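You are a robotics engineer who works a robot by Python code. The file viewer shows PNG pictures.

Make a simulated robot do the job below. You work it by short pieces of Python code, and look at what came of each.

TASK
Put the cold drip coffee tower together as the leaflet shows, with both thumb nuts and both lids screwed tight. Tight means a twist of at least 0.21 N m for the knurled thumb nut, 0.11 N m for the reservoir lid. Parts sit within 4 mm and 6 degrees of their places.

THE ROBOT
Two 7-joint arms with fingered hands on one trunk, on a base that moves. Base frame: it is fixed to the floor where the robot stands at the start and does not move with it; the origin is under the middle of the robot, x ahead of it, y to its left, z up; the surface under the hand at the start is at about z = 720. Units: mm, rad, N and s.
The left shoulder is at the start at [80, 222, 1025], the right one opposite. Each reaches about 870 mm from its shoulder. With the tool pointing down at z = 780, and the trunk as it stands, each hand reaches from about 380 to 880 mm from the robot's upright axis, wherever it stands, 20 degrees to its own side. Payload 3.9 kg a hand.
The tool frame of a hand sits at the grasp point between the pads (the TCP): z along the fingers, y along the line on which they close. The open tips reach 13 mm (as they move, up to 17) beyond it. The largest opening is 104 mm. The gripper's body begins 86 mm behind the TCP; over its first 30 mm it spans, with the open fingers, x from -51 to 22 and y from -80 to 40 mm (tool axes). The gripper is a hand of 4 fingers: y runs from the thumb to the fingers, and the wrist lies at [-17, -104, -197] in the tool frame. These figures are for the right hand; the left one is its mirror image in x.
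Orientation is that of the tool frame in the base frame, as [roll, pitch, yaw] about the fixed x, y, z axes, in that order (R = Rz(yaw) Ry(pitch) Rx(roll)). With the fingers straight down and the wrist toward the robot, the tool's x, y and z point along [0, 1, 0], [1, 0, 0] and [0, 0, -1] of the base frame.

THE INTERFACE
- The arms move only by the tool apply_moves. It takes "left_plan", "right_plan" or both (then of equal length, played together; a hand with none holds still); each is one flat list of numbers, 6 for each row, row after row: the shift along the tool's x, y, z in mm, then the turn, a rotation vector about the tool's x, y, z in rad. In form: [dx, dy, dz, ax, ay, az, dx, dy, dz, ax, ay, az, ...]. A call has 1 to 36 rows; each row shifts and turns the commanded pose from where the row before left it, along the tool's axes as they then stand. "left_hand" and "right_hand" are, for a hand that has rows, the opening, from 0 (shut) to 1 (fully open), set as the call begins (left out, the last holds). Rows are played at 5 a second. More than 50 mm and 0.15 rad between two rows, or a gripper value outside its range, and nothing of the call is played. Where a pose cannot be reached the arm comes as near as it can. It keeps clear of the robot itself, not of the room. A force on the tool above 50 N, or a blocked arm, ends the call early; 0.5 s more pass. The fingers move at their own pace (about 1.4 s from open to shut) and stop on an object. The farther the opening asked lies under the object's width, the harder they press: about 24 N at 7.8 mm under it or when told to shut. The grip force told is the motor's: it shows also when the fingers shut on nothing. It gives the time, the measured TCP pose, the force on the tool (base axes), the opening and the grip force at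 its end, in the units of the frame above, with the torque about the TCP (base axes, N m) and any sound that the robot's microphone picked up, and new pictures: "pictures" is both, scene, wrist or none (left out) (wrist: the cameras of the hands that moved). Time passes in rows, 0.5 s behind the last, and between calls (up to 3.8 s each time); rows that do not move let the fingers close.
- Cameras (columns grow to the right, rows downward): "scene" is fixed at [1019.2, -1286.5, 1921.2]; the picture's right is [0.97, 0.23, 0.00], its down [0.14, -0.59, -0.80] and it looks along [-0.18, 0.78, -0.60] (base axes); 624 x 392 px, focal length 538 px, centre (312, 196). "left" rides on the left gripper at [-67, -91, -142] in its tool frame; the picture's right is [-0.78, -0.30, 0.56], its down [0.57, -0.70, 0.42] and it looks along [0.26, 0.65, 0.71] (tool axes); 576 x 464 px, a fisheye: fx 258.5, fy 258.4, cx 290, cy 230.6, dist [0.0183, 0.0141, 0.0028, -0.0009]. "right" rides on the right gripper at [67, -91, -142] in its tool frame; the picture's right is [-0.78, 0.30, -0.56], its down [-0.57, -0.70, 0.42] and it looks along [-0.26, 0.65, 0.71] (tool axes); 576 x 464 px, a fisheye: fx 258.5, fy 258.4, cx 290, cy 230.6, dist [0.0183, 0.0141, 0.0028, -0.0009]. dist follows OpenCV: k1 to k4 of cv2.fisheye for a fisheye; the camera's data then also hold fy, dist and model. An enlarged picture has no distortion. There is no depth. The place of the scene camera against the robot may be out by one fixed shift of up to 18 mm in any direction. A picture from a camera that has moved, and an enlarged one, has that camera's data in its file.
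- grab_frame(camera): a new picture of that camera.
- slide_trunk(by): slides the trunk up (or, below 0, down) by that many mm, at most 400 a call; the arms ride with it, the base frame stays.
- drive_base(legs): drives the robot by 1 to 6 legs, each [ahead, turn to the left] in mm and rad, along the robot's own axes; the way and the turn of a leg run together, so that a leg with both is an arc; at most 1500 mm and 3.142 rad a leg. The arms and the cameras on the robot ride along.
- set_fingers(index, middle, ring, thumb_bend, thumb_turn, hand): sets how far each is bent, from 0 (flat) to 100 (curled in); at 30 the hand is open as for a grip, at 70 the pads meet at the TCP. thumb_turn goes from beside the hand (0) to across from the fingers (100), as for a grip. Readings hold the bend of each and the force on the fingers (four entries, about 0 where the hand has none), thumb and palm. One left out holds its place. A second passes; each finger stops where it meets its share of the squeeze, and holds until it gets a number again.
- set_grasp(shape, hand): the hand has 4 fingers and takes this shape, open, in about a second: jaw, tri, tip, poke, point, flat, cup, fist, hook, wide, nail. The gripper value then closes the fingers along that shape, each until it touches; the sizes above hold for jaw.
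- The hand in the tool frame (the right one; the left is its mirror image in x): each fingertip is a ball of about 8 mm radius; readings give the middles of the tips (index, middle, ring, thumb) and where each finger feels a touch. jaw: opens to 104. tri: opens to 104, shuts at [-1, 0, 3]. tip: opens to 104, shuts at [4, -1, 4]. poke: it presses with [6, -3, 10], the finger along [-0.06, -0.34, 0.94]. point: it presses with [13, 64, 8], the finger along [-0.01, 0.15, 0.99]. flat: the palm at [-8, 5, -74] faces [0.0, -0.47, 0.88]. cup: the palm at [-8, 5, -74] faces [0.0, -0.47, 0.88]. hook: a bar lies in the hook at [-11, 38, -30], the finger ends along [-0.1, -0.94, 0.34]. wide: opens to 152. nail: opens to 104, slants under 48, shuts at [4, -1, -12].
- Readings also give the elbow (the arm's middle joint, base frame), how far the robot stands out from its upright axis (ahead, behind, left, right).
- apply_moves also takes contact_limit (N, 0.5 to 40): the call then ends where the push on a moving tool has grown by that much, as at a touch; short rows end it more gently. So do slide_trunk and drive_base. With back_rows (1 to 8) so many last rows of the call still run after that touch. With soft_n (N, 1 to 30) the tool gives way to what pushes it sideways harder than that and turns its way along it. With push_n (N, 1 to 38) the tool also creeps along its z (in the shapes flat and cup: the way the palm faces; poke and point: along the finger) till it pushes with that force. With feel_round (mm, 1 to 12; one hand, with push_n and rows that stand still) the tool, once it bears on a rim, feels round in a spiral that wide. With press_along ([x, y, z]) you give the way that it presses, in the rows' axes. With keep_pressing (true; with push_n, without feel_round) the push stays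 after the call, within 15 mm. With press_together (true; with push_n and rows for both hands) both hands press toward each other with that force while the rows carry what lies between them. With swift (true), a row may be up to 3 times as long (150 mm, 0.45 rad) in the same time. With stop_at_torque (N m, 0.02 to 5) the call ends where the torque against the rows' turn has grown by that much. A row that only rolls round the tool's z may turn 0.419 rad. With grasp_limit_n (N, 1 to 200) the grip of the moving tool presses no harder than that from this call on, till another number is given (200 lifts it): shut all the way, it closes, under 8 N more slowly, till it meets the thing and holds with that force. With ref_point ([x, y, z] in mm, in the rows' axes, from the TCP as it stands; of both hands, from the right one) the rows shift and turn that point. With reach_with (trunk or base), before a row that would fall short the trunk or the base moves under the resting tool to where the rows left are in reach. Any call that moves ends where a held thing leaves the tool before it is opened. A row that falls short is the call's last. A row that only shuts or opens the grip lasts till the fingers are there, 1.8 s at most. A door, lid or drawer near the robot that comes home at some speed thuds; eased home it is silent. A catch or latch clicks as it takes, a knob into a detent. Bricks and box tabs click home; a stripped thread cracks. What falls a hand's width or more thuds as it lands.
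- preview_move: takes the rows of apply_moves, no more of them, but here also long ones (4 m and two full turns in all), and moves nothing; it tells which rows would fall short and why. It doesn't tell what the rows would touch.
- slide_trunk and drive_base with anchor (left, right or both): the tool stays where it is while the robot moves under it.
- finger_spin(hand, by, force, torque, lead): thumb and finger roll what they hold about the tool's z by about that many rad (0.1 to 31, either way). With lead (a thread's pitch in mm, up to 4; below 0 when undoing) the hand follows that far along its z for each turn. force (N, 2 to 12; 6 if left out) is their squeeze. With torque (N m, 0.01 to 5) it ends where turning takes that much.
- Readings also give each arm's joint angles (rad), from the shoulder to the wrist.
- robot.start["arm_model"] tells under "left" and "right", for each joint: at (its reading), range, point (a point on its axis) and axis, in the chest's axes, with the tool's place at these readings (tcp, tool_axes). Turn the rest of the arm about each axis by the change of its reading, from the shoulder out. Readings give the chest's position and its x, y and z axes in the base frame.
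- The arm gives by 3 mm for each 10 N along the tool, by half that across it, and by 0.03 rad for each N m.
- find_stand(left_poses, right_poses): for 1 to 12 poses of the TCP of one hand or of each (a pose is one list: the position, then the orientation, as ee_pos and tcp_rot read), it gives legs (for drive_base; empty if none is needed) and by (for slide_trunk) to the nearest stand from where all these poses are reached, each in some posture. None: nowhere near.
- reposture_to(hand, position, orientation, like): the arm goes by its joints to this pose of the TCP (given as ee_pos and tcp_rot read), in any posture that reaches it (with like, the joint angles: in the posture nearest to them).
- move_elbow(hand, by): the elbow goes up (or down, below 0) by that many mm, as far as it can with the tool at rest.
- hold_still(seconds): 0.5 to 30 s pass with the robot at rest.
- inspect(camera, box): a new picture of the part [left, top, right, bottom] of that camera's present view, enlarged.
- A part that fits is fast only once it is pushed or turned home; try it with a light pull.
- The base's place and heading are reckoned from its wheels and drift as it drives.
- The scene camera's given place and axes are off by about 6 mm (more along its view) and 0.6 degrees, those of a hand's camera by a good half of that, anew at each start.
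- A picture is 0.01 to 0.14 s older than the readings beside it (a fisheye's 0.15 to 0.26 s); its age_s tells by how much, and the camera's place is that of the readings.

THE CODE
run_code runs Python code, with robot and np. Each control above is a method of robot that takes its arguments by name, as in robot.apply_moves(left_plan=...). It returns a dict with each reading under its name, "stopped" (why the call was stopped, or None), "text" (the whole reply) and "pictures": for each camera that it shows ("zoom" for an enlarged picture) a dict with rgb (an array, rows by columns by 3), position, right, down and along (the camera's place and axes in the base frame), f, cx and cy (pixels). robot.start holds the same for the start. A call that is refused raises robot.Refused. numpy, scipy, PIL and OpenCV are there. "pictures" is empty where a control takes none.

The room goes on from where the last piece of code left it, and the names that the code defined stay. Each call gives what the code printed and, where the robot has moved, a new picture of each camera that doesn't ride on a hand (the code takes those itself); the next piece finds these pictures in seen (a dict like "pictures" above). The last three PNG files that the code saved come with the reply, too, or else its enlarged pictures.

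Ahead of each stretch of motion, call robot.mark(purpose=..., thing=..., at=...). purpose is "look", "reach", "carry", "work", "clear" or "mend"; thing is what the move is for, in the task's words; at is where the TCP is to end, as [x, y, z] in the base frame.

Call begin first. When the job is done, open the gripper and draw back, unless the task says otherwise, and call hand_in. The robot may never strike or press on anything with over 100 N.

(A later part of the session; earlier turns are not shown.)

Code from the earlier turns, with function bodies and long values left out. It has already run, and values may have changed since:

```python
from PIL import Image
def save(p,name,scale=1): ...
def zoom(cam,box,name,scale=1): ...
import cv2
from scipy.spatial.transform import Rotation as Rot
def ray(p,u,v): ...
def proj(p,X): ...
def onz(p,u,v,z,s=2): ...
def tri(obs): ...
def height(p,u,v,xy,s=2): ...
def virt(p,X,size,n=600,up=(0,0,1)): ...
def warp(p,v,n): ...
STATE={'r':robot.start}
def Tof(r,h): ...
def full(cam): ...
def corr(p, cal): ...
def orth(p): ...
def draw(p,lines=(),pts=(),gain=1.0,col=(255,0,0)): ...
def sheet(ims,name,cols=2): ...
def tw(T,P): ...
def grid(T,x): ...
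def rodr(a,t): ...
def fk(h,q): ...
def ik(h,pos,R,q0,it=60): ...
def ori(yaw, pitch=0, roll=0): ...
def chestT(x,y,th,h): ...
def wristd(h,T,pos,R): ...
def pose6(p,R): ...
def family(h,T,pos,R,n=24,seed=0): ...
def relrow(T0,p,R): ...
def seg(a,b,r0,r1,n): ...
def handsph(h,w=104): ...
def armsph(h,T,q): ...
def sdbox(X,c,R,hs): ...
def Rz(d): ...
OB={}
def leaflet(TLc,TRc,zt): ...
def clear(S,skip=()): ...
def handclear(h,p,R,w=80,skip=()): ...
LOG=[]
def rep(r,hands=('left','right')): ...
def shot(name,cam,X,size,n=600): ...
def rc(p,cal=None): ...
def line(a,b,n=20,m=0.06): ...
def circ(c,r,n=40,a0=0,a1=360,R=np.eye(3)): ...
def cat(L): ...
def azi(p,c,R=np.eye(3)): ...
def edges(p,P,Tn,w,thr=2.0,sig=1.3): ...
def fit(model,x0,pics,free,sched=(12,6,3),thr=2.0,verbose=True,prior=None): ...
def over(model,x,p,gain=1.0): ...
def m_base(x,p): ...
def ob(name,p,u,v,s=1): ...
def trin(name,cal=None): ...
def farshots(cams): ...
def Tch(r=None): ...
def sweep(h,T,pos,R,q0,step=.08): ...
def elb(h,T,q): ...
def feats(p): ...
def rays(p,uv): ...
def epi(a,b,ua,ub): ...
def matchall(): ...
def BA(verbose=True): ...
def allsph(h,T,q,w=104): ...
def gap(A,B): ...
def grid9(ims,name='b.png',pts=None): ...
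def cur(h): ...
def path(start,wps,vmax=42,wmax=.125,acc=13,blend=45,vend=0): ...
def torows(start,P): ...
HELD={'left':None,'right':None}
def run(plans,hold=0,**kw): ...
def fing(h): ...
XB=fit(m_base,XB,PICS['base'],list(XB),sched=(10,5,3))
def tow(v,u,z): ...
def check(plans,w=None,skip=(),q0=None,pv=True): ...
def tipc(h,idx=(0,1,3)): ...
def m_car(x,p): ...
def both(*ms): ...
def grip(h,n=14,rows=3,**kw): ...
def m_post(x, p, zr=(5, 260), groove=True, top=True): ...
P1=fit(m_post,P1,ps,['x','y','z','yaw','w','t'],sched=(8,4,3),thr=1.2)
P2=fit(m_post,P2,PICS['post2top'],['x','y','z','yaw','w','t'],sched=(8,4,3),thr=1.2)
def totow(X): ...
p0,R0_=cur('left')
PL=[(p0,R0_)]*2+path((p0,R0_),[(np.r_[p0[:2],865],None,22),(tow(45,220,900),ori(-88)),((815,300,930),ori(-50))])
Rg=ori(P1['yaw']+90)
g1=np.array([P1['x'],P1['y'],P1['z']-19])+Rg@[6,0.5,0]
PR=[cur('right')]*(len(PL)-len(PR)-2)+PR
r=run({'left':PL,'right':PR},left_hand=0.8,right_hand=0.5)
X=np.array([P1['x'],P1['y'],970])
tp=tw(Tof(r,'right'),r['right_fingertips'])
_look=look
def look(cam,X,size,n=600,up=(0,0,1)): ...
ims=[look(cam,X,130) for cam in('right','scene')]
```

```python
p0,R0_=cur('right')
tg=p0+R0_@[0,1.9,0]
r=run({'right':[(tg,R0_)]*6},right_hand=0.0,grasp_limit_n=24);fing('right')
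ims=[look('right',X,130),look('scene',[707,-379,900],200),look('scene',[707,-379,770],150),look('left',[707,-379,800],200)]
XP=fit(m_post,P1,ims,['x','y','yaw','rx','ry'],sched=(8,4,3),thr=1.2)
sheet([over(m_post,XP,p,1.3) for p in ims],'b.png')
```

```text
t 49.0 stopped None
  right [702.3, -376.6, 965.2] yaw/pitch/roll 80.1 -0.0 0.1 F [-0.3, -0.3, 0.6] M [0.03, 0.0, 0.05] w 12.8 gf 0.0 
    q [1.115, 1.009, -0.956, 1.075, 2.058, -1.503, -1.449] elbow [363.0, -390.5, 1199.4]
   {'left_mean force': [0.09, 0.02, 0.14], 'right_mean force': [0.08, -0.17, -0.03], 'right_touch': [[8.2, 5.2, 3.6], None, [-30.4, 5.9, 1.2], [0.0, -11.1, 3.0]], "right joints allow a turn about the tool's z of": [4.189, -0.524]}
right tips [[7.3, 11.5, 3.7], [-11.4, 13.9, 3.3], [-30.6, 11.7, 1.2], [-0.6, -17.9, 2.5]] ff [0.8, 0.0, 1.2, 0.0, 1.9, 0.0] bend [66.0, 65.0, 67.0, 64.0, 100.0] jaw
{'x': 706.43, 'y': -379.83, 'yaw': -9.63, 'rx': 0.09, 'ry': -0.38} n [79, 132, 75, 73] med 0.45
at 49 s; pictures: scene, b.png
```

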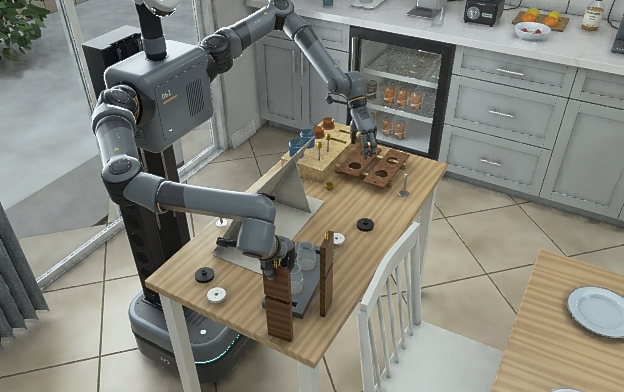

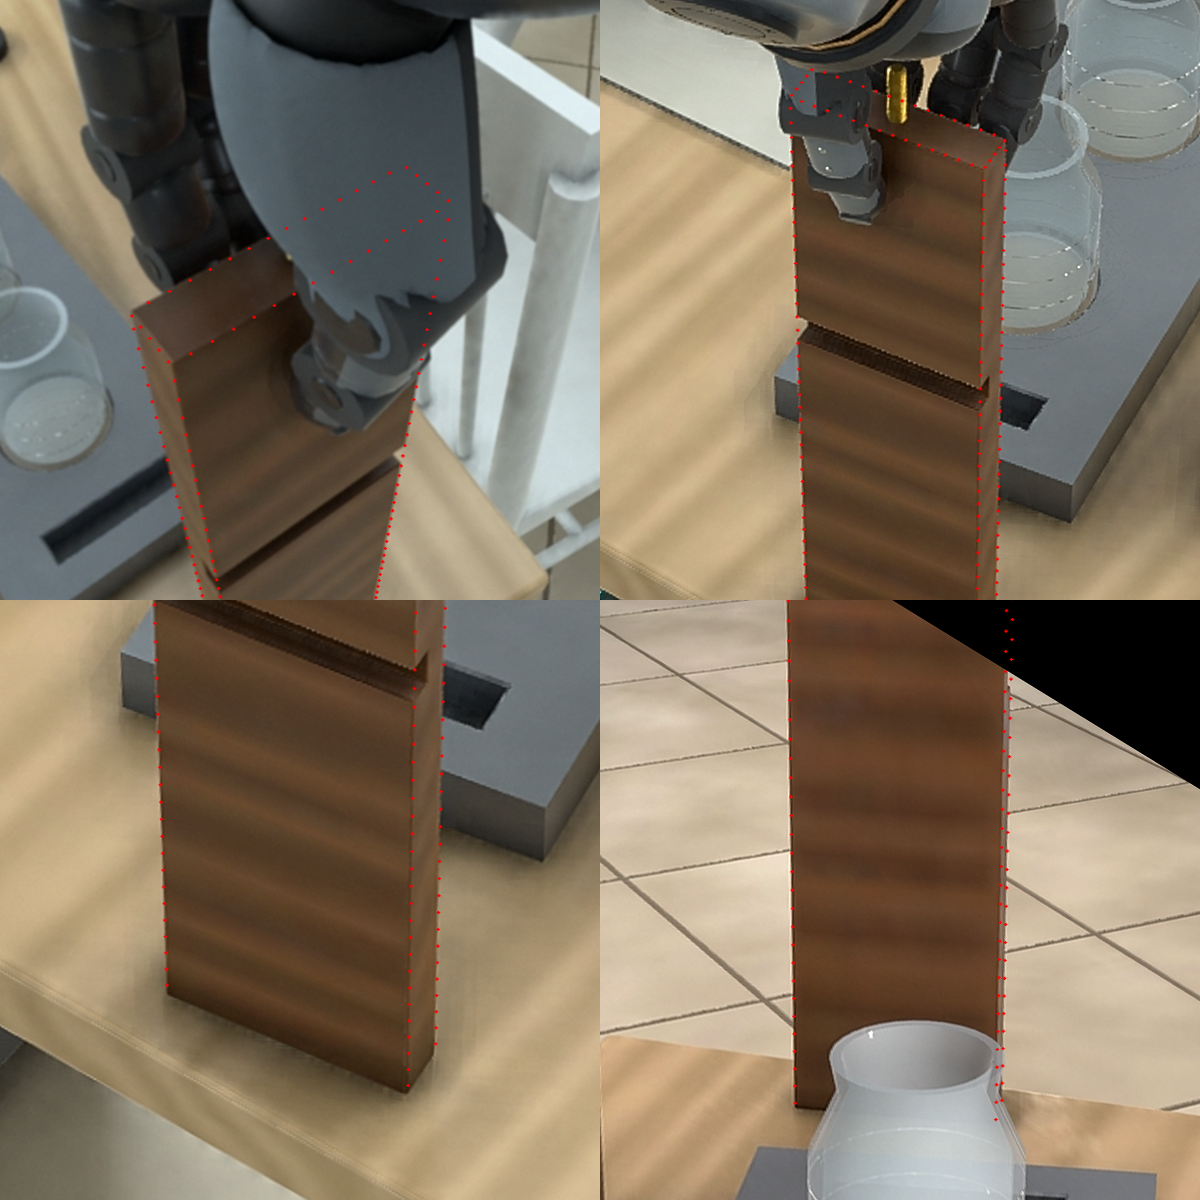

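```python
CMD={}
def run(plans,hold=0,**kw):
    n=max(len(P) for P in plans.values())+hold
    for h,P in plans.items(): kw[h+'_plan']=torows(ref(h),P+[P[-1]]*(n-len(P)))
    r=robot.apply_moves(**kw);rep(r,tuple(plans))
    for h,P in plans.items():
        if r['stopped'] or kw.get('push_n') or kw.get('soft_n'): CMD.pop(h,None)
        else: CMD[h]=P[-1];print('   miss',cur(h)[0]-P[-1][0],np.degrees(Rot.from_matrix(cur(h)[1]@P[-1][1].T).as_rotvec()))
    ex={k:v for k,v in r.items() if k not in robot.start and k not in('text','pictures') and 'joints allow' not in k and k.split('_')[0] in list(plans)+[k] or k.startswith('sound')}
    if ex: print('  ',ex)
    return r
def ref(h): return CMD.get(h) or cur(h)
def grip(h,n=14,rows=3,**kw):
    r=run({h:[ref(h)]*rows},**{h+'_hand':0.0},grasp_limit_n=n,**kw);fing(h);return r
CMD['right']=(g1+R0_@[0,1.9,0],Rg);CMD['left']=PL[-1]
r=grip('right',24,3)
ims=[look('right',X,130),look('scene',[707,-379,900],200),look('scene',[707,-379,770],150),look('left',[707,-379,800],200)]
XP=fit(m_post,P1,ims,['x','y','yaw','rx','ry'],sched=(8,4,3),thr=1.2)
```

```text
t 50.0 stopped None
  right [702.2, -376.6, 965.0] yaw/pitch/roll 80.2 -0.0 0.1 F [0.6, 0.7, -0.4] M [0.04, 0.01, 0.04] w 7.7 gf 24.0 
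    q [1.115, 1.009, -0.956, 1.073, 2.058, -1.504, -1.45] elbow [363.0, -390.5, 1199.4]
   miss [ 0.63 -0.66 -1.17] [-0.01  0.12  0.  ]
   {'right_mean force': [0.0, 0.37, 0.03], 'right_touch': [[8.1, 6.9, 3.7], [-11.3, 4.7, 2.8], [-30.0, 4.7, 0.4], [0.0, -10.0, 2.2]]}
right tips [[7.6, 10.5, 3.7], [-11.3, 11.2, 3.2], [-29.8, 10.0, -0.2], [0.5, -16.1, 3.2]] ff [14.4, 6.1, 3.1, 0.0, 23.5, 0.1] bend [67.0, 68.0, 68.0, 64.0, 100.0] jaw
{'x': 706.61, 'y': -380.73, 'yaw': -11.35, 'rx': 0.52, 'ry': -0.25} n [84, 129, 76, 73] med 0.46
at 50 s; pictures: scene, 252_zoom.png, 253_zoom.png, 255_zoom.png
```

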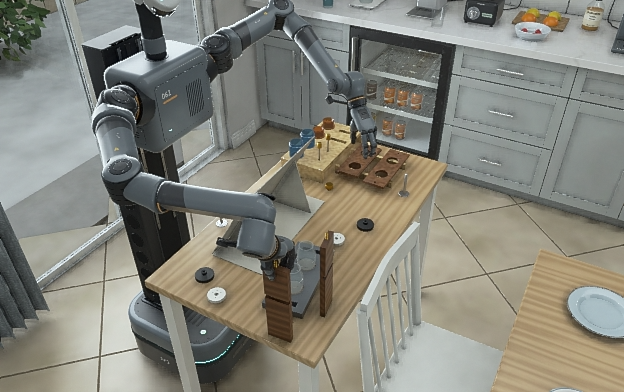

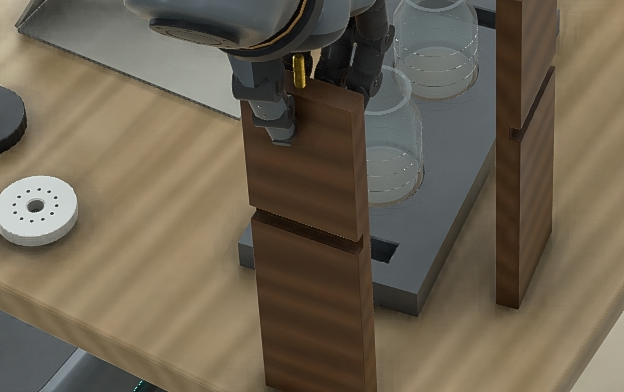

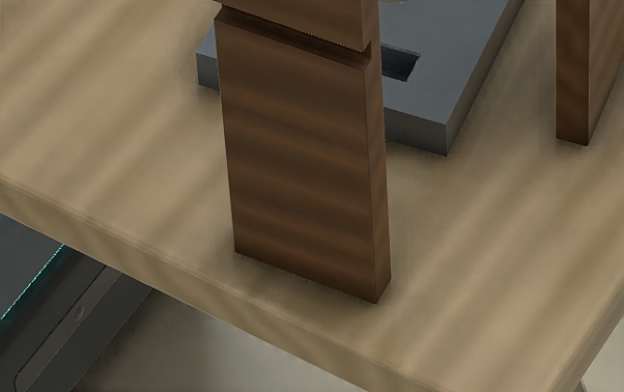

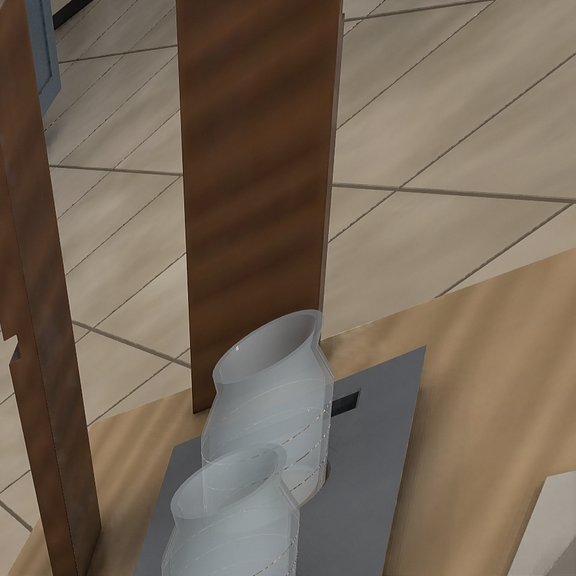

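```python
def blank(): Image.new('RGB',(8,8)).save('n.png')
def Tp(x):
    T=np.eye(4);T[:3,:3]=Rot.from_rotvec([x['rx']/100,x['ry']/100,0]).as_matrix()@Rz(x['yaw']);T[:3,3]=[x['x'],x['y'],x['z']];return T
def setT(x,T):
    x=dict(x);zz=T[:3,2];ax=np.cross([0,0,1],zz);s=np.linalg.norm(ax);rv=ax/max(s,1e-9)*np.arcsin(min(s,1));Ry=Rot.from_rotvec(rv).as_matrix().T@T[:3,:3]
    x.update(x=T[0,3],y=T[1,3],z=T[2,3],rx=rv[0]*100,ry=rv[1]*100,yaw=np.degrees(np.arctan2(Ry[1,0],Ry[0,0])));return x
def Th(h): return Tof(STATE['r'],h)
def mkT(p,R): T=np.eye(4);T[:3,:3]=R;T[:3,3]=p;return T
def pr(T): return T[:3,3].copy(),T[:3,:3].copy()
G=np.linalg.inv(Th('right'))@Tp(XP);print(G)
LP=264.2
goal=mkT(tow(0,114.2,742.6+10+LP),Rz(XB['yaw']));pt,Rt=pr(goal@np.linalg.inv(G));print(pt)
del OB['post1']
HELD['right']=[list(tw(G,[a,0,-z])[0])+[8] for a in(-27,0,27) for z in(60,130,200,256)]
p0,R0_=ref('right')
PR=path((p0,R0_),[(p0+[0,0,125],None,35),(np.r_[pt[:2],p0[2]+125],Rt,30),(pt,)],vmax=36,acc=9)
check({'right':PR},pv=False)
robot.mark(purpose='carry',thing='post',at=[float(pt[0]),float(pt[1]),float(pt[2]-26)])
r=run({'right':PR},hold=1);fing('right')
def m_postb(x,p):
    # post with its bottom edges
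    T=Tp(x);R=T[:3,:3];c=T[:3,3];f=lambda a,b,z:c+R@np.array([a,b,z]);w,t=x['w']/2,x['t']/2;cl=R.T@(p['P0']-c);sa,sb=np.sign(cl[0]),np.sign(cl[1])
    return cat([m_post(x,p),line(f(-w,sb*t,-x['L']),f(w,sb*t,-x['L']),20),line(f(sa*w,-t,-x['L']),f(sa*w,t,-x['L']),6)])
XP=setT(dict(XP,L=LP),Th('right')@G)
ims=[look('left',tow(0,114,760),110),look('right',tow(0,114,760),110),look('scene',tow(0,114,780),150),look('right',tow(0,114,990),130),look('scene',tow(0,114,940),200),look('left',tow(0,114,880),200)]
sheet([cv2.resize(over(m_postb,XP,p,1.4),(400,400),interpolation=cv2.INTER_AREA) for p in ims],'b.png',3)
```

```text
[[ -1.    -0.03   0.    -5.01]
 [ -0.03   1.    -0.01  -3.33]
 [ -0.    -0.01  -1.   -20.18]
 [  0.     0.     0.     1.  ]]
[718.87 -43.47 996.62]
rows 19 {('right', 'hand'): (72, 'post2', 22, 'row 1'), ('right', 'arm'): (171, 'post2', 15, 'row 19'), ('right', 'held'): (10, 'base', 3, 'row 19')} between arms 266
   right end q [ 1.28  0.76 -1.12  1.64  1.87 -1.13 -0.73] elbow [ 427. -337. 1204.] limit margin 0.37
t 54.2 stopped None
  right [718.3, -43.4, 995.6] yaw/pitch/roll 83.6 -0.5 0.2 F [-0.4, 0.7, -3.1] M [0.02, -0.02, 0.01] w 7.3 gf 23.7 
    q [1.285, 0.761, -1.14, 1.637, 1.876, -1.114, -0.735] elbow [429.4, -338.9, 1206.5]
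   miss [-0.57  0.07 -1.02] [-0.14  0.04 -0.28]
   {'right_touch': [[8.3, 5.3, 4.0], [-10.2, 5.3, 4.8], [-29.8, 4.6, -0.3], [-1.1, -10.6, 2.9]]}
right tips [[7.6, 10.5, 3.7], [-10.5, 10.7, 4.4], [-30.4, 10.1, 1.6], [0.5, -16.1, 3.2]] ff [14.2, 6.0, 2.9, 0.0, 23.2, 0.0] bend [67.0, 68.0, 68.0, 64.0, 100.0] jaw
at 54 s; pictures: scene, b.png
```

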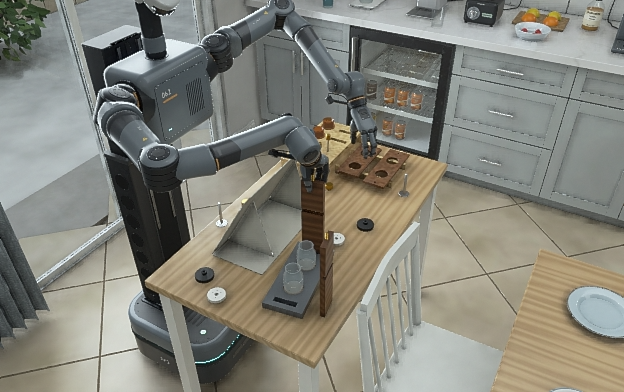

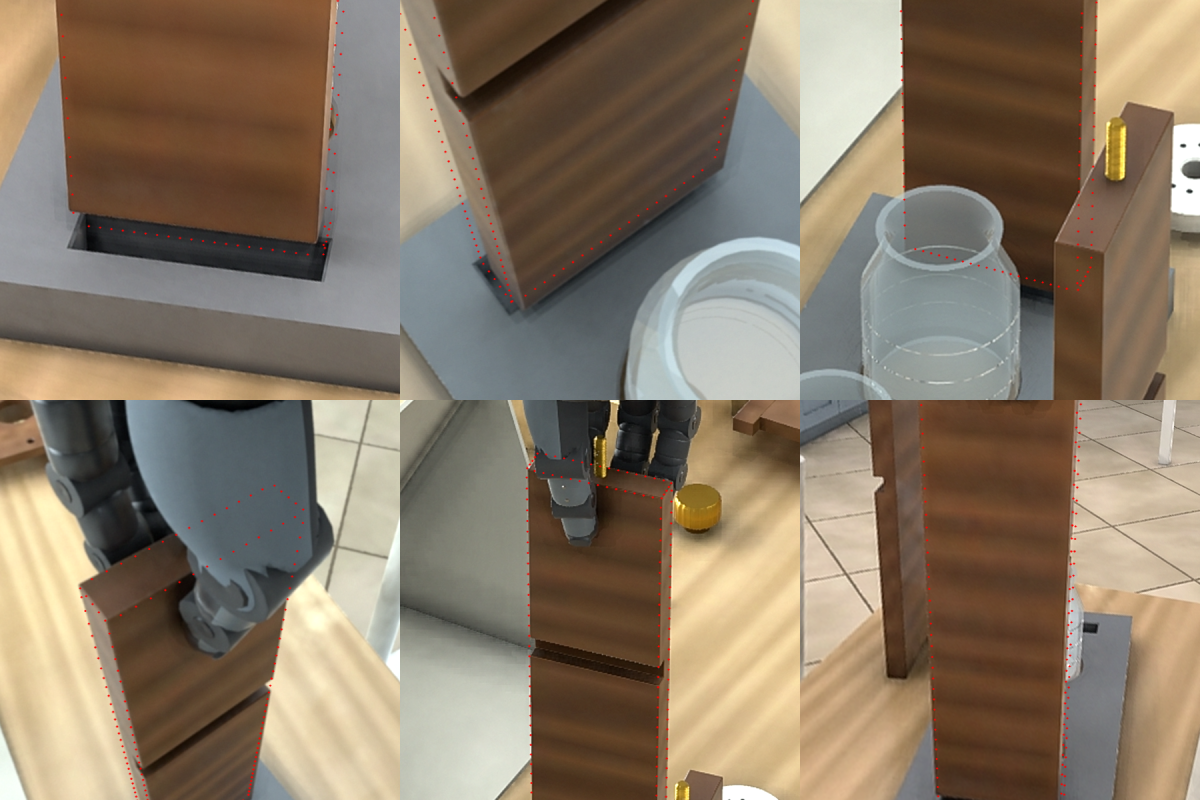

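```python
def foot(x): return tw(Tp(x),[0,0,-x['L']])[0]
X1=dict(XP,rx=XP['rx']-1.8)
X1=fit(m_postb,X1,ims,['x','y','z','yaw','rx','ry'],sched=(10,6,4,3),thr=1.2)
print('foot',totow(foot(X1)),'top',totow(Tp(X1)[:3,3]))
for p in ims[:3]: fit(m_base,XB,[p],['x','y'],sched=(6,3))
sheet([cv2.resize(over(both((m_postb,None),(m_base,XB)) if i<3 else m_postb,X1,p,1.4),(400,400),interpolation=cv2.INTER_AREA) for i,p in enumerate(ims)],'b.png',3)
```

```text
{'x': 723.59, 'y': -45.7, 'z': 1014.94, 'yaw': -7.65, 'rx': -1.99, 'ry': 0.04} n [28, 91, 55, 97, 123, 100] med 0.59
foot [  0.42 110.48 750.8 ] top [  -0.19  115.69 1014.94]
{'x': 708.86, 'y': -160.1} n [34] med 0.41
{'x': 707.3, 'y': -161.34} n [17] med 0.16
{'x': 707.56, 'y': -161.41} n [28] med 0.46
at 54 s; pictures: b.png
```

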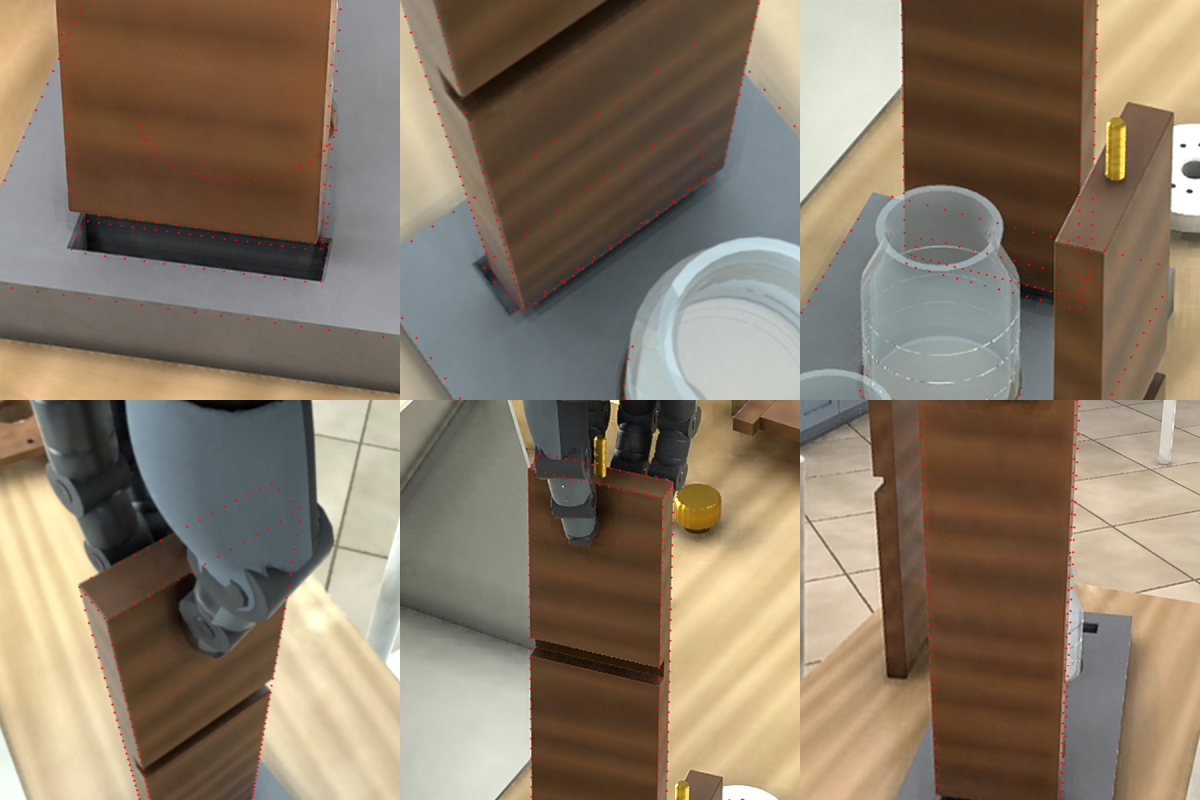

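```python
def aim(h,Tobj,Tgoal):
    # new commanded pose so that the object goes from Tobj to Tgoal; the present miss is taken as half lasting
    pt,Rt=pr(Tgoal@np.linalg.inv(Tobj)@Th(h));pc,Rc=ref(h);pm,Rm=cur(h)
    return pt+(pc-pm)*KM,Rot.from_rotvec(Rot.from_matrix(Rc@Rm.T).as_rotvec()*KM).as_matrix()@Rt
KM=0.7
goal=mkT(tow(0,113.9,742.6+3+LP),Rz(XB['yaw']));G=np.linalg.inv(Th('right'))@Tp(X1)
pt,Rt=aim('right',Tp(X1),goal)
r=run({'right':path(ref('right'),[(pt,Rt)],vmax=3,wmax=.008,acc=2)},hold=1)
def postviews(u): return [look('left',tow(0,u,760),110),look('right',tow(0,u,760),110),look('scene',tow(0,u,780),150),look('right',tow(0,u,990),130),look('scene',tow(0,u,940),200),look('left',tow(0,u,880),200)]
def postfit(u,G,X,sched=(10,6,4,3)):
    ims=postviews(u);X=setT(X,Th('right')@G)
    X=fit(m_postb,X,ims,['x','y','z','yaw','rx','ry'],sched=sched,thr=1.2)
    print('foot',totow(foot(X)),'top',totow(Tp(X)[:3,3]))
    for p in ims[:3]: fit(m_base,XB,[p],['x','y'],sched=(6,3))
    sheet([cv2.resize(over(m_postb,X,p,1.4),(400,400),interpolation=cv2.INTER_AREA) for i,p in enumerate(ims)],'b.png',3)
    return X
X1=postfit(114,G,X1)
```

```text
t 55.4 stopped None
  right [719.5, -44.5, 989.9] yaw/pitch/roll 83.6 0.6 0.1 F [-0.6, -0.4, -2.4] M [-0.01, -0.02, 0.0] w 7.3 gf 23.9 
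    q [1.265, 0.764, -1.133, 1.634, 1.881, -1.101, -0.756] elbow [425.8, -337.4, 1199.1]
   miss [ 0.85  0.35 -1.32] [-0.16 -0.25 -0.05]
   {'right_touch': [[8.8, 6.7, 4.0], [-11.5, 4.6, 3.3], [-30.1, 4.4, 0.0], [0.0, -11.1, 3.3]]}
{'x': 723.5, 'y': -49.31, 'z': 1010.89, 'yaw': -8.16, 'rx': -0.14, 'ry': -0.59} n [59, 92, 60, 84, 120, 98] med 0.5
foot [  1.81 111.95 746.7 ] top [   0.21  112.1  1010.89]
{'x': 708.57, 'y': -161.56} n [42] med 0.99
{'x': 707.75, 'y': -160.71} n [27] med 0.53
{'x': 707.56, 'y': -161.37} n [32] med 0.48
at 55 s; pictures: scene, b.png
```

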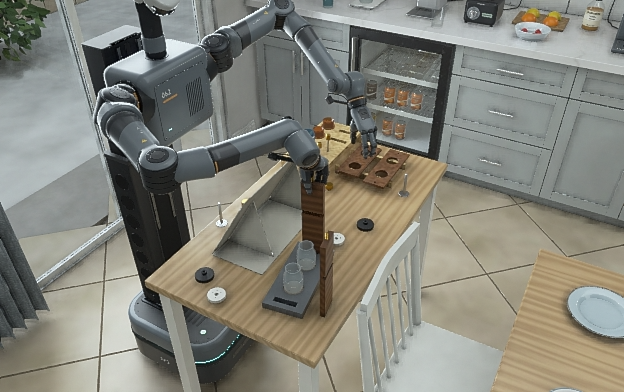

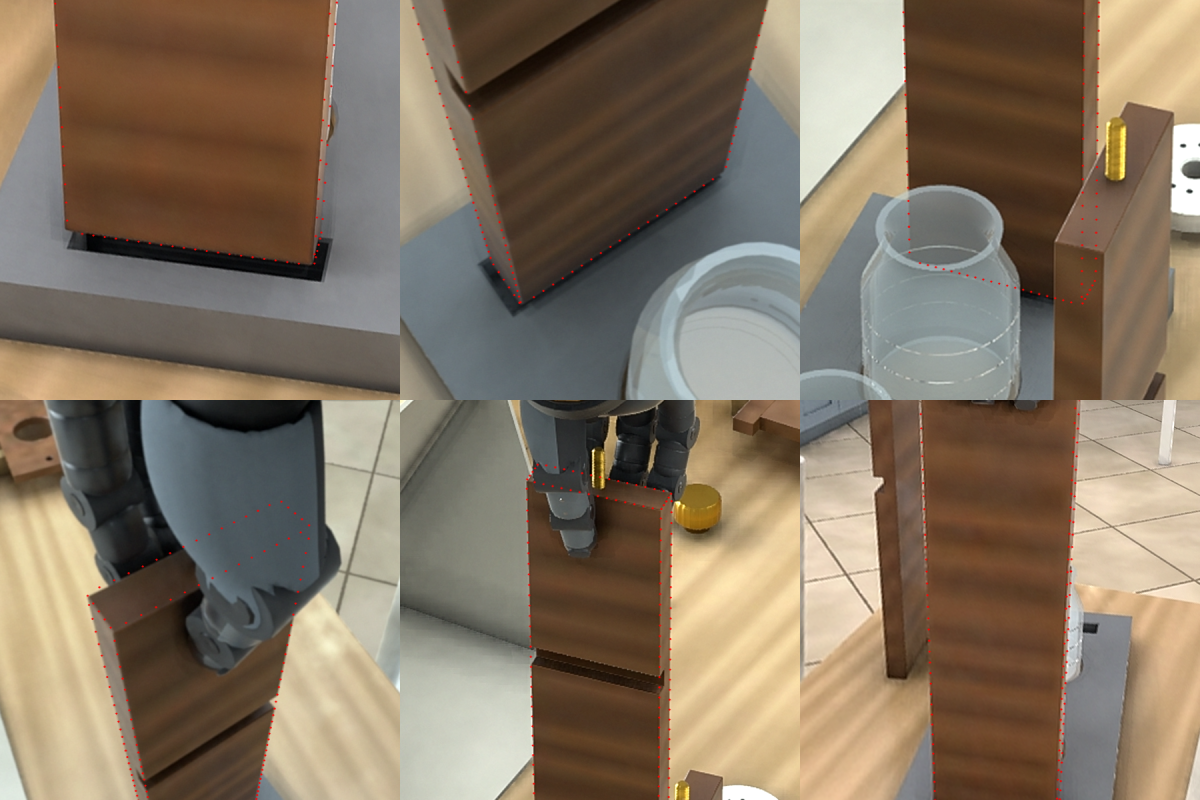

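```python
G=np.linalg.inv(Th('right'))@Tp(X1)
pc,Rc=ref('right');d=Rz(XB['yaw'])@np.array([-1.7,1.4,0])
PR=[(pc+d+[0,0,-z],Rc) for z in(0.5,1.5,3,5,7.5,10.5,14,17,20,22,24)]
r=run({'right':PR},contact_limit=7);fing('right')
X1=postfit(114,G,X1)
```

```text
t 58.3 stopped stopped in row 11 (right hand): the force on the tool changed by as much as was asked; the commanded pose now lies on the row's line, as far along as the tool got
  right [718.8, -43.8, 972.6] yaw/pitch/roll 83.6 0.6 0.1 F [-0.3, -0.8, -0.9] M [-0.01, 0.03, 0.03] w 7.6 gf 24.0 
    q [1.237, 0.75, -1.143, 1.628, 1.855, -1.084, -0.764] elbow [424.5, -336.9, 1193.7]
   {'right_touch': [[7.7, 4.8, 3.6], [-10.9, 4.8, 2.9], [-30.0, 4.0, -0.1], [-0.1, -11.5, 3.1]], 'stopped in row 11 (right hand)': "the force on the tool changed by as much as was asked; the commanded pose now lies on the row's line, as far along as the tool got"}
right tips [[7.6, 10.5, 3.7], [-11.1, 10.7, 3.1], [-29.9, 10.7, 0.0], [0.5, -16.1, 3.2]] ff [15.7, 5.8, 3.1, 0.1, 24.6, 0.1] bend [68.0, 68.0, 69.0, 64.0, 100.0] jaw
{'x': 722.72, 'y': -47.6, 'z': 991.57, 'yaw': -8.09, 'rx': 0.18, 'ry': -0.38} n [62, 74, 56, 75, 105, 98] med 0.46
foot [  0.14 114.29 727.37] top [ -0.79 113.69 991.57]
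{'x': 708.85, 'y': -162.12} n [41] med 0.45
{'x': 707.8, 'y': -160.18} n [20] med 0.26
{'x': 707.59, 'y': -161.02} n [29] med 0.68
at 58 s; pictures: scene, b.png
```

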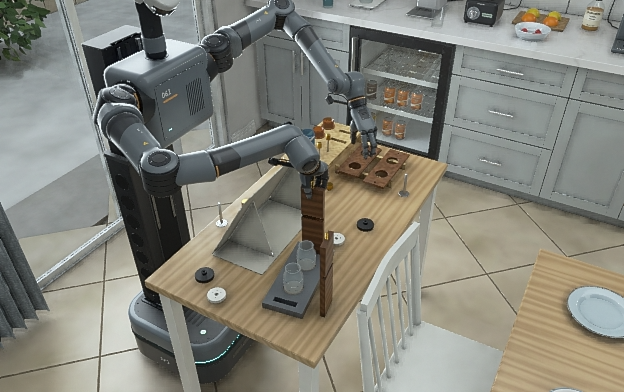

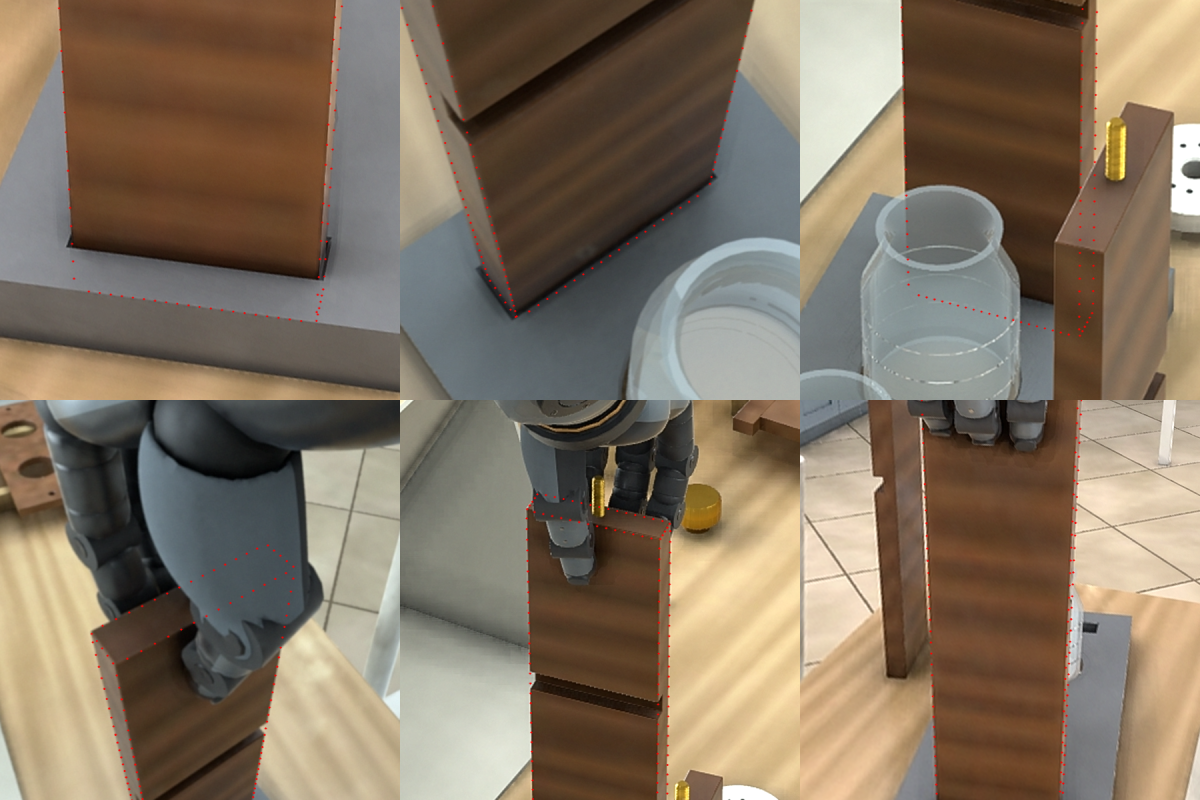

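```python
r=run({'right':[ref('right')]*6},push_n=18);fing('right');print(r['text'][:300])
X1=postfit(114,G,X1,sched=(6,4,3))
```

```text
t 59.7 stopped None
  right [717.9, -43.0, 971.2] yaw/pitch/roll 83.6 0.7 -0.4 F [1.2, -0.2, 16.0] M [-0.08, 0.0, 0.02] w 8.0 gf 24.2 
    q [1.23, 0.747, -1.143, 1.627, 1.847, -1.075, -0.768] elbow [422.8, -338.8, 1191.5]
   {'right_mean force': [0.9, -0.21, 12.01], 'right_touch': [[7.8, 5.3, 4.4], [-10.7, 4.1, 3.0], [-29.7, 4.4, 0.1], [0.3, -11.5, 2.6]]}
right tips [[7.6, 10.5, 3.7], [-11.1, 10.7, 3.1], [-29.9, 10.7, 0.0], [-0.3, -17.2, 3.0]] ff [17.2, 6.2, 3.1, 0.0, 26.9, 0.0] bend [69.0, 69.0, 69.0, 63.0, 100.0] jaw
t: 59.7
left_ee_pos: [811.0, 301.2, 928.6]
left_tcp_rot: [3.14, 0.0, 0.699]
left_contact_force: [-0.3, 0.4, 0.7]
left_mean force: [-0.1, 0.0, 0.14]
left_ft_torque: [0.02, 0.0, -0.01]
left_grip_width: 85.2
left_gripper_force: 0.0
left_shape: tri
left_bend: [38.0, 38.0, 95.0, 37.0, 99.0]
left_finger f
{'x': 722.62, 'y': -46.37, 'z': 991.94, 'yaw': -7.76, 'rx': -0.31, 'ry': -0.14} n [34, 98, 57, 71, 109, 100] med 0.6
foot [ -0.58 114.12 727.74] top [ -1.06 114.89 991.94]
{'x': 707.48, 'y': -161.3} n [45] med 0.88
{'x': 708.2, 'y': -160.69} n [28] med 0.36
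{'x': 707.57, 'y': -161.42} n [29] med 0.36
at 60 s; pictures: scene, b.png
```

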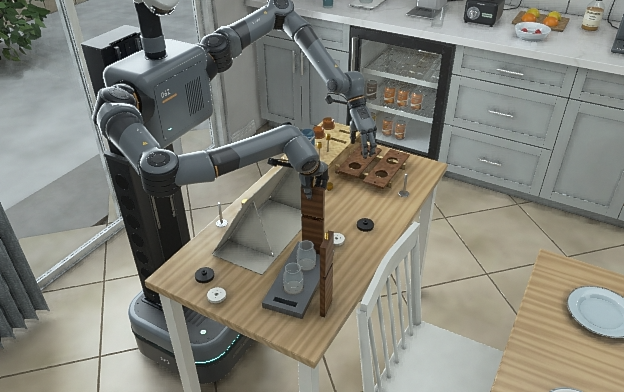

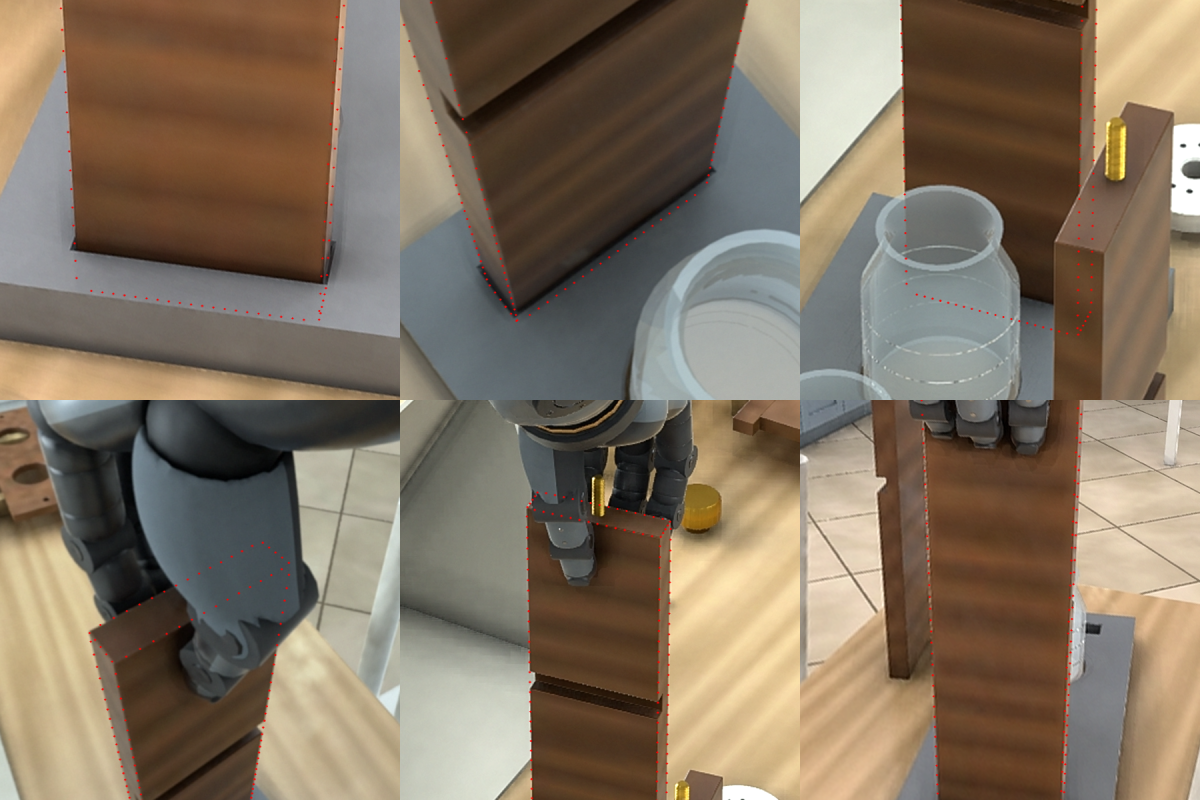

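```python
robot.mark(purpose='work',thing='post',at=[718,-43,972])
p0,R0_=ref('right')
r=run({'right':[(p0+[0,0,z],R0_) for z in(2.5,5,7,7,7)]});fing('right')
X1=postfit(114,G,X1,sched=(6,4,3));blank()
```

```text
t 61.0 stopped None
  right [717.7, -43.6, 971.4] yaw/pitch/roll 83.5 0.8 -0.1 F [0.3, -0.1, 5.4] M [-0.03, 0.0, 0.0] w 7.9 gf 23.8 
    q [1.23, 0.747, -1.138, 1.628, 1.848, -1.084, -0.764] elbow [422.8, -338.8, 1191.5]
   miss [-0.2 -0.6 -6.8] [ 0.1   0.34 -0.06]
   {'right_mean force': [0.18, -0.11, 5.52], 'right_touch': [[7.5, 5.1, 4.1], [-10.9, 4.3, 2.3], [-29.6, 3.4, 0.2], [0.9, -11.7, 3.2]]}
right tips [[7.6, 10.5, 3.7], [-11.1, 10.7, 3.1], [-29.9, 10.7, 0.0], [-0.3, -17.2, 3.0]] ff [16.5, 5.7, 3.1, 0.1, 25.5, 0.0] bend [69.0, 69.0, 69.0, 63.0, 100.0] jaw
{'x': 722.65, 'y': -48.46, 'z': 993.17, 'yaw': -7.4, 'rx': 0.31, 'ry': -0.12} n [43, 97, 58, 73, 109, 98] med 0.62
foot [ -0.53 113.68 728.97] top [ -0.74 112.83 993.17]
{'x': 707.8, 'y': -161.63} n [45] med 0.82
{'x': 708.03, 'y': -160.86} n [27] med 0.2
{'x': 707.55, 'y': -161.4} n [29] med 0.48
at 61 s; pictures: scene, b.png, n.png
```

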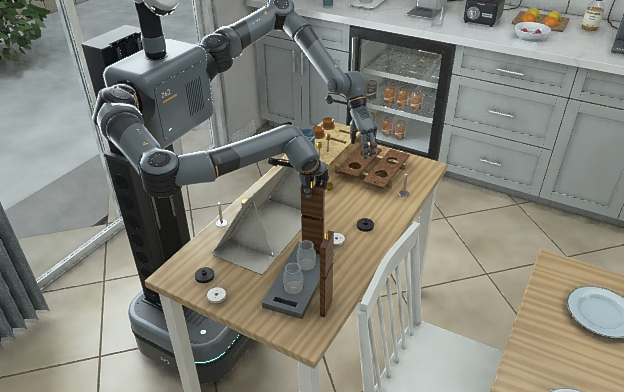

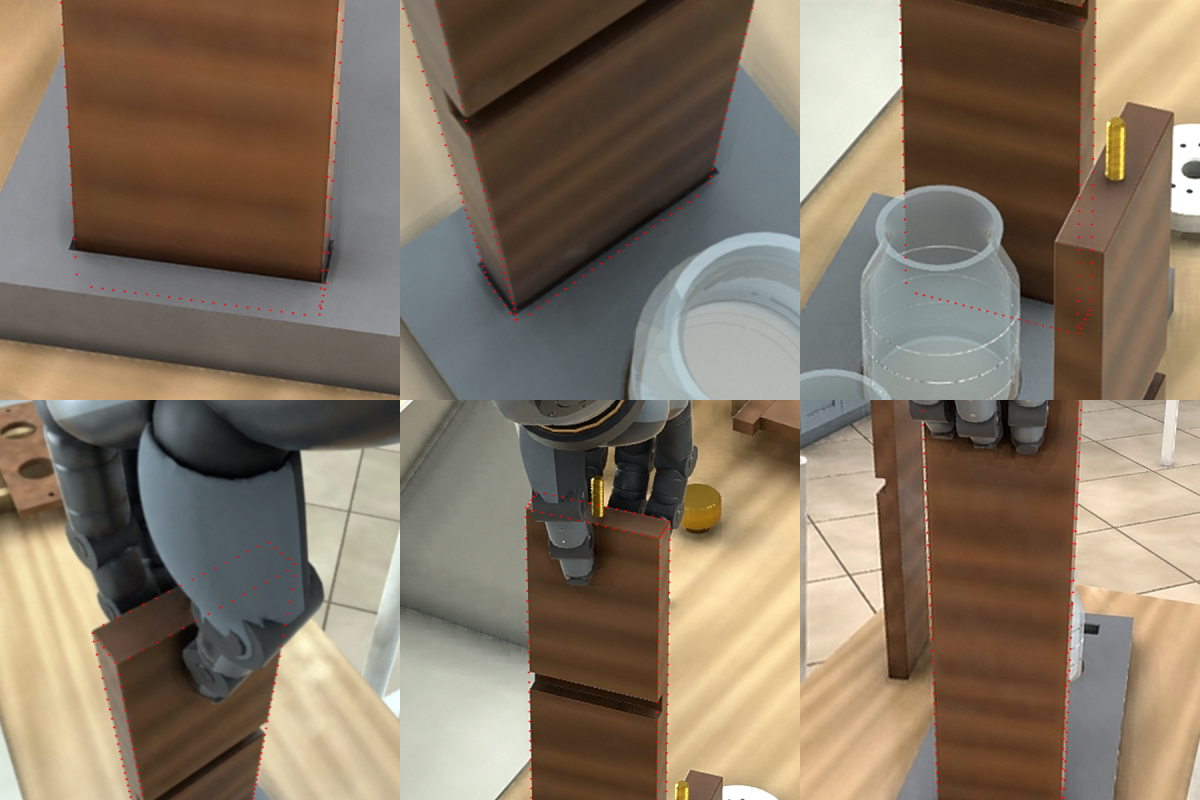

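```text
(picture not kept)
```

```python
CMD.pop('right')
p0,R0_=ref('right')
r=run({'right':[(p0+[0,0,z],R0_) for z in(3,6,8.5,10,10,10)]});fing('right');CMD.pop('right')
X1=postfit(114,G,X1,sched=(6,4,3));blank()
```

```text
t 62.3 stopped None
  right [718.3, -44.4, 978.6] yaw/pitch/roll 83.7 0.6 0.1 F [-0.5, -0.2, -2.5] M [0.02, 0.01, 0.02] w 7.9 gf 24.1 
    q [1.237, 0.752, -1.129, 1.632, 1.855, -1.096, -0.757] elbow [424.0, -338.4, 1193.4]
   miss [ 0.6 -0.8 -2.8] [-0.15  0.19  0.11]
   {'right_mean force': [-0.17, -0.52, -2.03], 'right_touch': [[7.8, 5.0, 3.4], [-10.4, 4.4, 2.5], [-30.2, 3.7, -0.4], [-0.5, -10.6, 2.8]]}
right tips [[7.6, 10.5, 3.7], [-11.1, 10.7, 3.1], [-29.9, 10.7, 0.0], [-0.3, -17.2, 3.0]] ff [16.3, 4.9, 2.9, 0.1, 24.2, 0.1] bend [69.0, 69.0, 69.0, 63.0, 100.0] jaw
{'x': 722.69, 'y': -48.41, 'z': 998.99, 'yaw': -7.94, 'rx': 0.06, 'ry': -0.06} n [37, 100, 53, 69, 113, 98] med 0.72
foot [ -0.57 113.07 734.79] top [ -0.71 112.88 998.99]
{'x': 707.45, 'y': -161.54} n [45] med 0.73
{'x': 707.22, 'y': -160.43} n [25] med 0.4
{'x': 707.55, 'y': -161.41} n [28] med 0.67
at 62 s; pictures: scene, b.png, n.png
```

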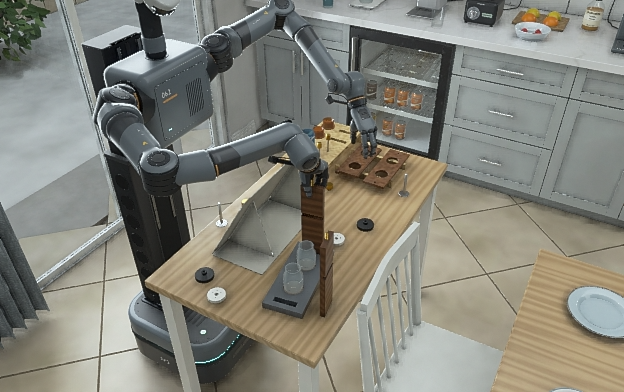

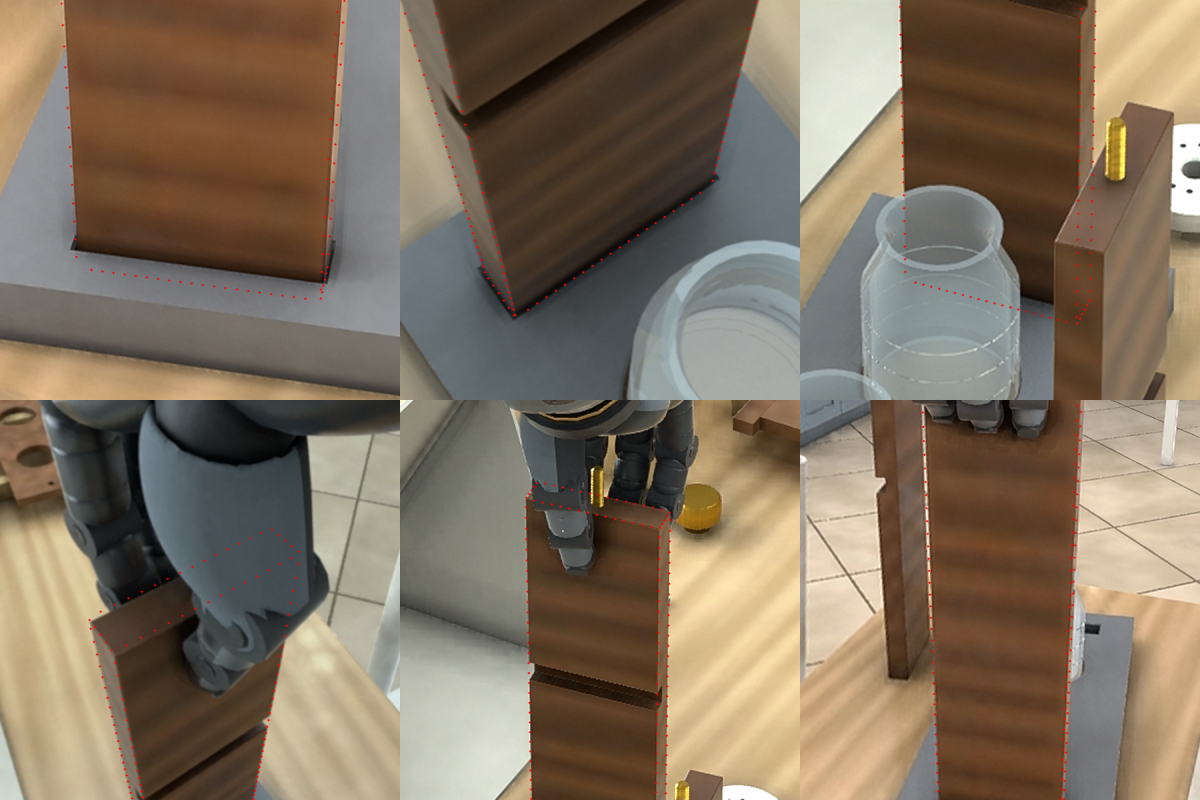

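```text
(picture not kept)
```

```python
robot.mark(purpose='carry',thing='post',at=[718.5,-43.5,971.5])
p0,R0_=ref('right')
r=run({'right':[(p0+[0.3,0.6,-z],R0_) for z in(3,6,8,10,12,14)]},contact_limit=8);fing('right')
blank()
Rg=ori(P2['yaw']-90);g2=np.array([P2['x'],P2['y'],P2['z']-19.5])+Rg@[5.5,1.8,0]
OB['postL']=(tow(0,114,870),Rz(XB['yaw']),(35,8,142))
HELD['right']=None
p0,R0_=ref('right')
PR=[(p0,R0_)]*2+path((p0,R0_),[(p0+[0,0,75],None,22),(np.r_[g2[:2],p0[2]+75],Rg,25),(g2,)],vmax=36,acc=10)
check({'right':PR},w={'right':50},skip=('post2',),pv=False)
check({'right':PR[6:-3]},w={'right':50},pv=False);
```

```text
t 64.1 stopped stopped in row 6 (right hand): the force on the tool changed by as much as was asked; the commanded pose now lies on the row's line, as far along as the tool got
  right [718.7, -43.9, 971.7] yaw/pitch/roll 83.7 0.6 0.1 F [0.5, 0.2, -0.5] M [-0.04, 0.01, -0.01] w 7.8 gf 24.0 
    q [1.227, 0.745, -1.133, 1.628, 1.843, -1.091, -0.761] elbow [424.8, -338.2, 1190.8]
   {'right_touch': [[7.9, 5.0, 3.7], [-10.7, 4.2, 3.2], [-29.8, 3.7, 0.0], [-0.2, -10.4, 2.8]], 'stopped in row 6 (right hand)': "the force on the tool changed by as much as was asked; the commanded pose now lies on the row's line, as far along as the tool got"}
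right tips [[7.6, 10.5, 3.7], [-11.1, 10.7, 3.1], [-29.9, 10.7, 0.0], [-0.3, -17.2, 3.0]] ff [16.3, 5.1, 2.9, 0.0, 24.5, 0.0] bend [69.0, 69.0, 69.0, 63.0, 100.0] jaw
rows 23 {('right', 'hand'): (12, 'postL', 46, 'row 1'), ('right', 'arm'): (138, 'postL', 15, 'row 1')} between arms 252
   right end q [ 1.23  0.98 -1.36  1.63  0.95 -0.91  0.97] elbow [ 381. -380. 1211.] limit margin 0.72
rows 14 {('right', 'hand'): (14, 'post2', 50, 'row 14'), ('right', 'arm'): (170, 'post2', 15, 'row 14')} between arms 298
   right end q [ 1.28  1.   -1.33  1.66  1.02 -0.96  0.94] elbow [ 379. -383. 1226.] limit margin 0.73
at 64 s; pictures: scene, n.png
```

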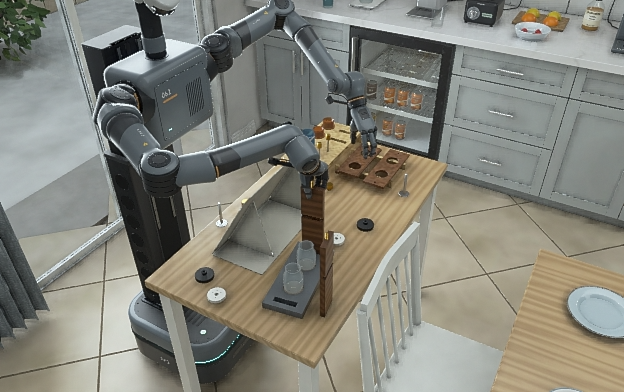

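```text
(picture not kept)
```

```python
g2=np.array([P2['x'],P2['y'],P2['z']-19.5])+Rg@[5.5,0.8,0]
PR=[(p0,R0_)]*2+path((p0,R0_),[(p0+[0,0,75],None,22),(np.r_[g2[:2],p0[2]+75],Rg,25),(g2,)],vmax=36,acc=10)
robot.mark(purpose='reach',thing='post',at=[float(x) for x in g2])
r=run({'right':PR},right_hand=0.48)
X=np.array([P2['x'],P2['y'],970]);tp=tw(Tof(r,'right'),r['right_fingertips'])
print('tips in post frame',(tp-[P2['x'],P2['y'],P2['z']])@Rz(P2['yaw']))
ims=[look('right',X,130),look('scene',X,150),look('scene',tow(0,114,930),180)]
fit(m_post,P2,ims[:2],['x','y'],sched=(8,4))
PLp=dict(X1,x=tow(0,114,0)[0],y=tow(0,114,0)[1],z=992,rx=0,ry=0,yaw=XB['yaw'])
sheet([cv2.resize(draw(dict(rc(p),rgb=over(m_post,x,p,1.3)),pts=tp.tolist()),(400,400),interpolation=cv2.INTER_AREA) for p,x in zip(ims,(P2,P2,PLp))],'b.png',3)
```

```text
t 70.3 stopped None
  right [809.7, -246.8, 963.6] yaw/pitch/roll -6.7 -0.3 -0.1 F [-0.2, 0.4, 0.8] M [0.0, -0.02, 0.02] w 49.8 gf 0.0 
    q [1.199, 0.965, -1.328, 1.63, 0.937, -0.92, 0.965] elbow [380.3, -382.0, 1208.6]
   miss [ 0.23  0.45 -2.48] [-0.02  0.32 -0.11]
tips in post frame [[ 15.51 -33.98 -25.37]
 [ -4.99 -34.14 -25.85]
 [-26.59 -33.42 -22.13]
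 [  5.54  32.64 -25.09]]
{'x': 808.0, 'y': -254.55} n [35, 71] med 0.87
at 70 s; pictures: scene, b.png
```

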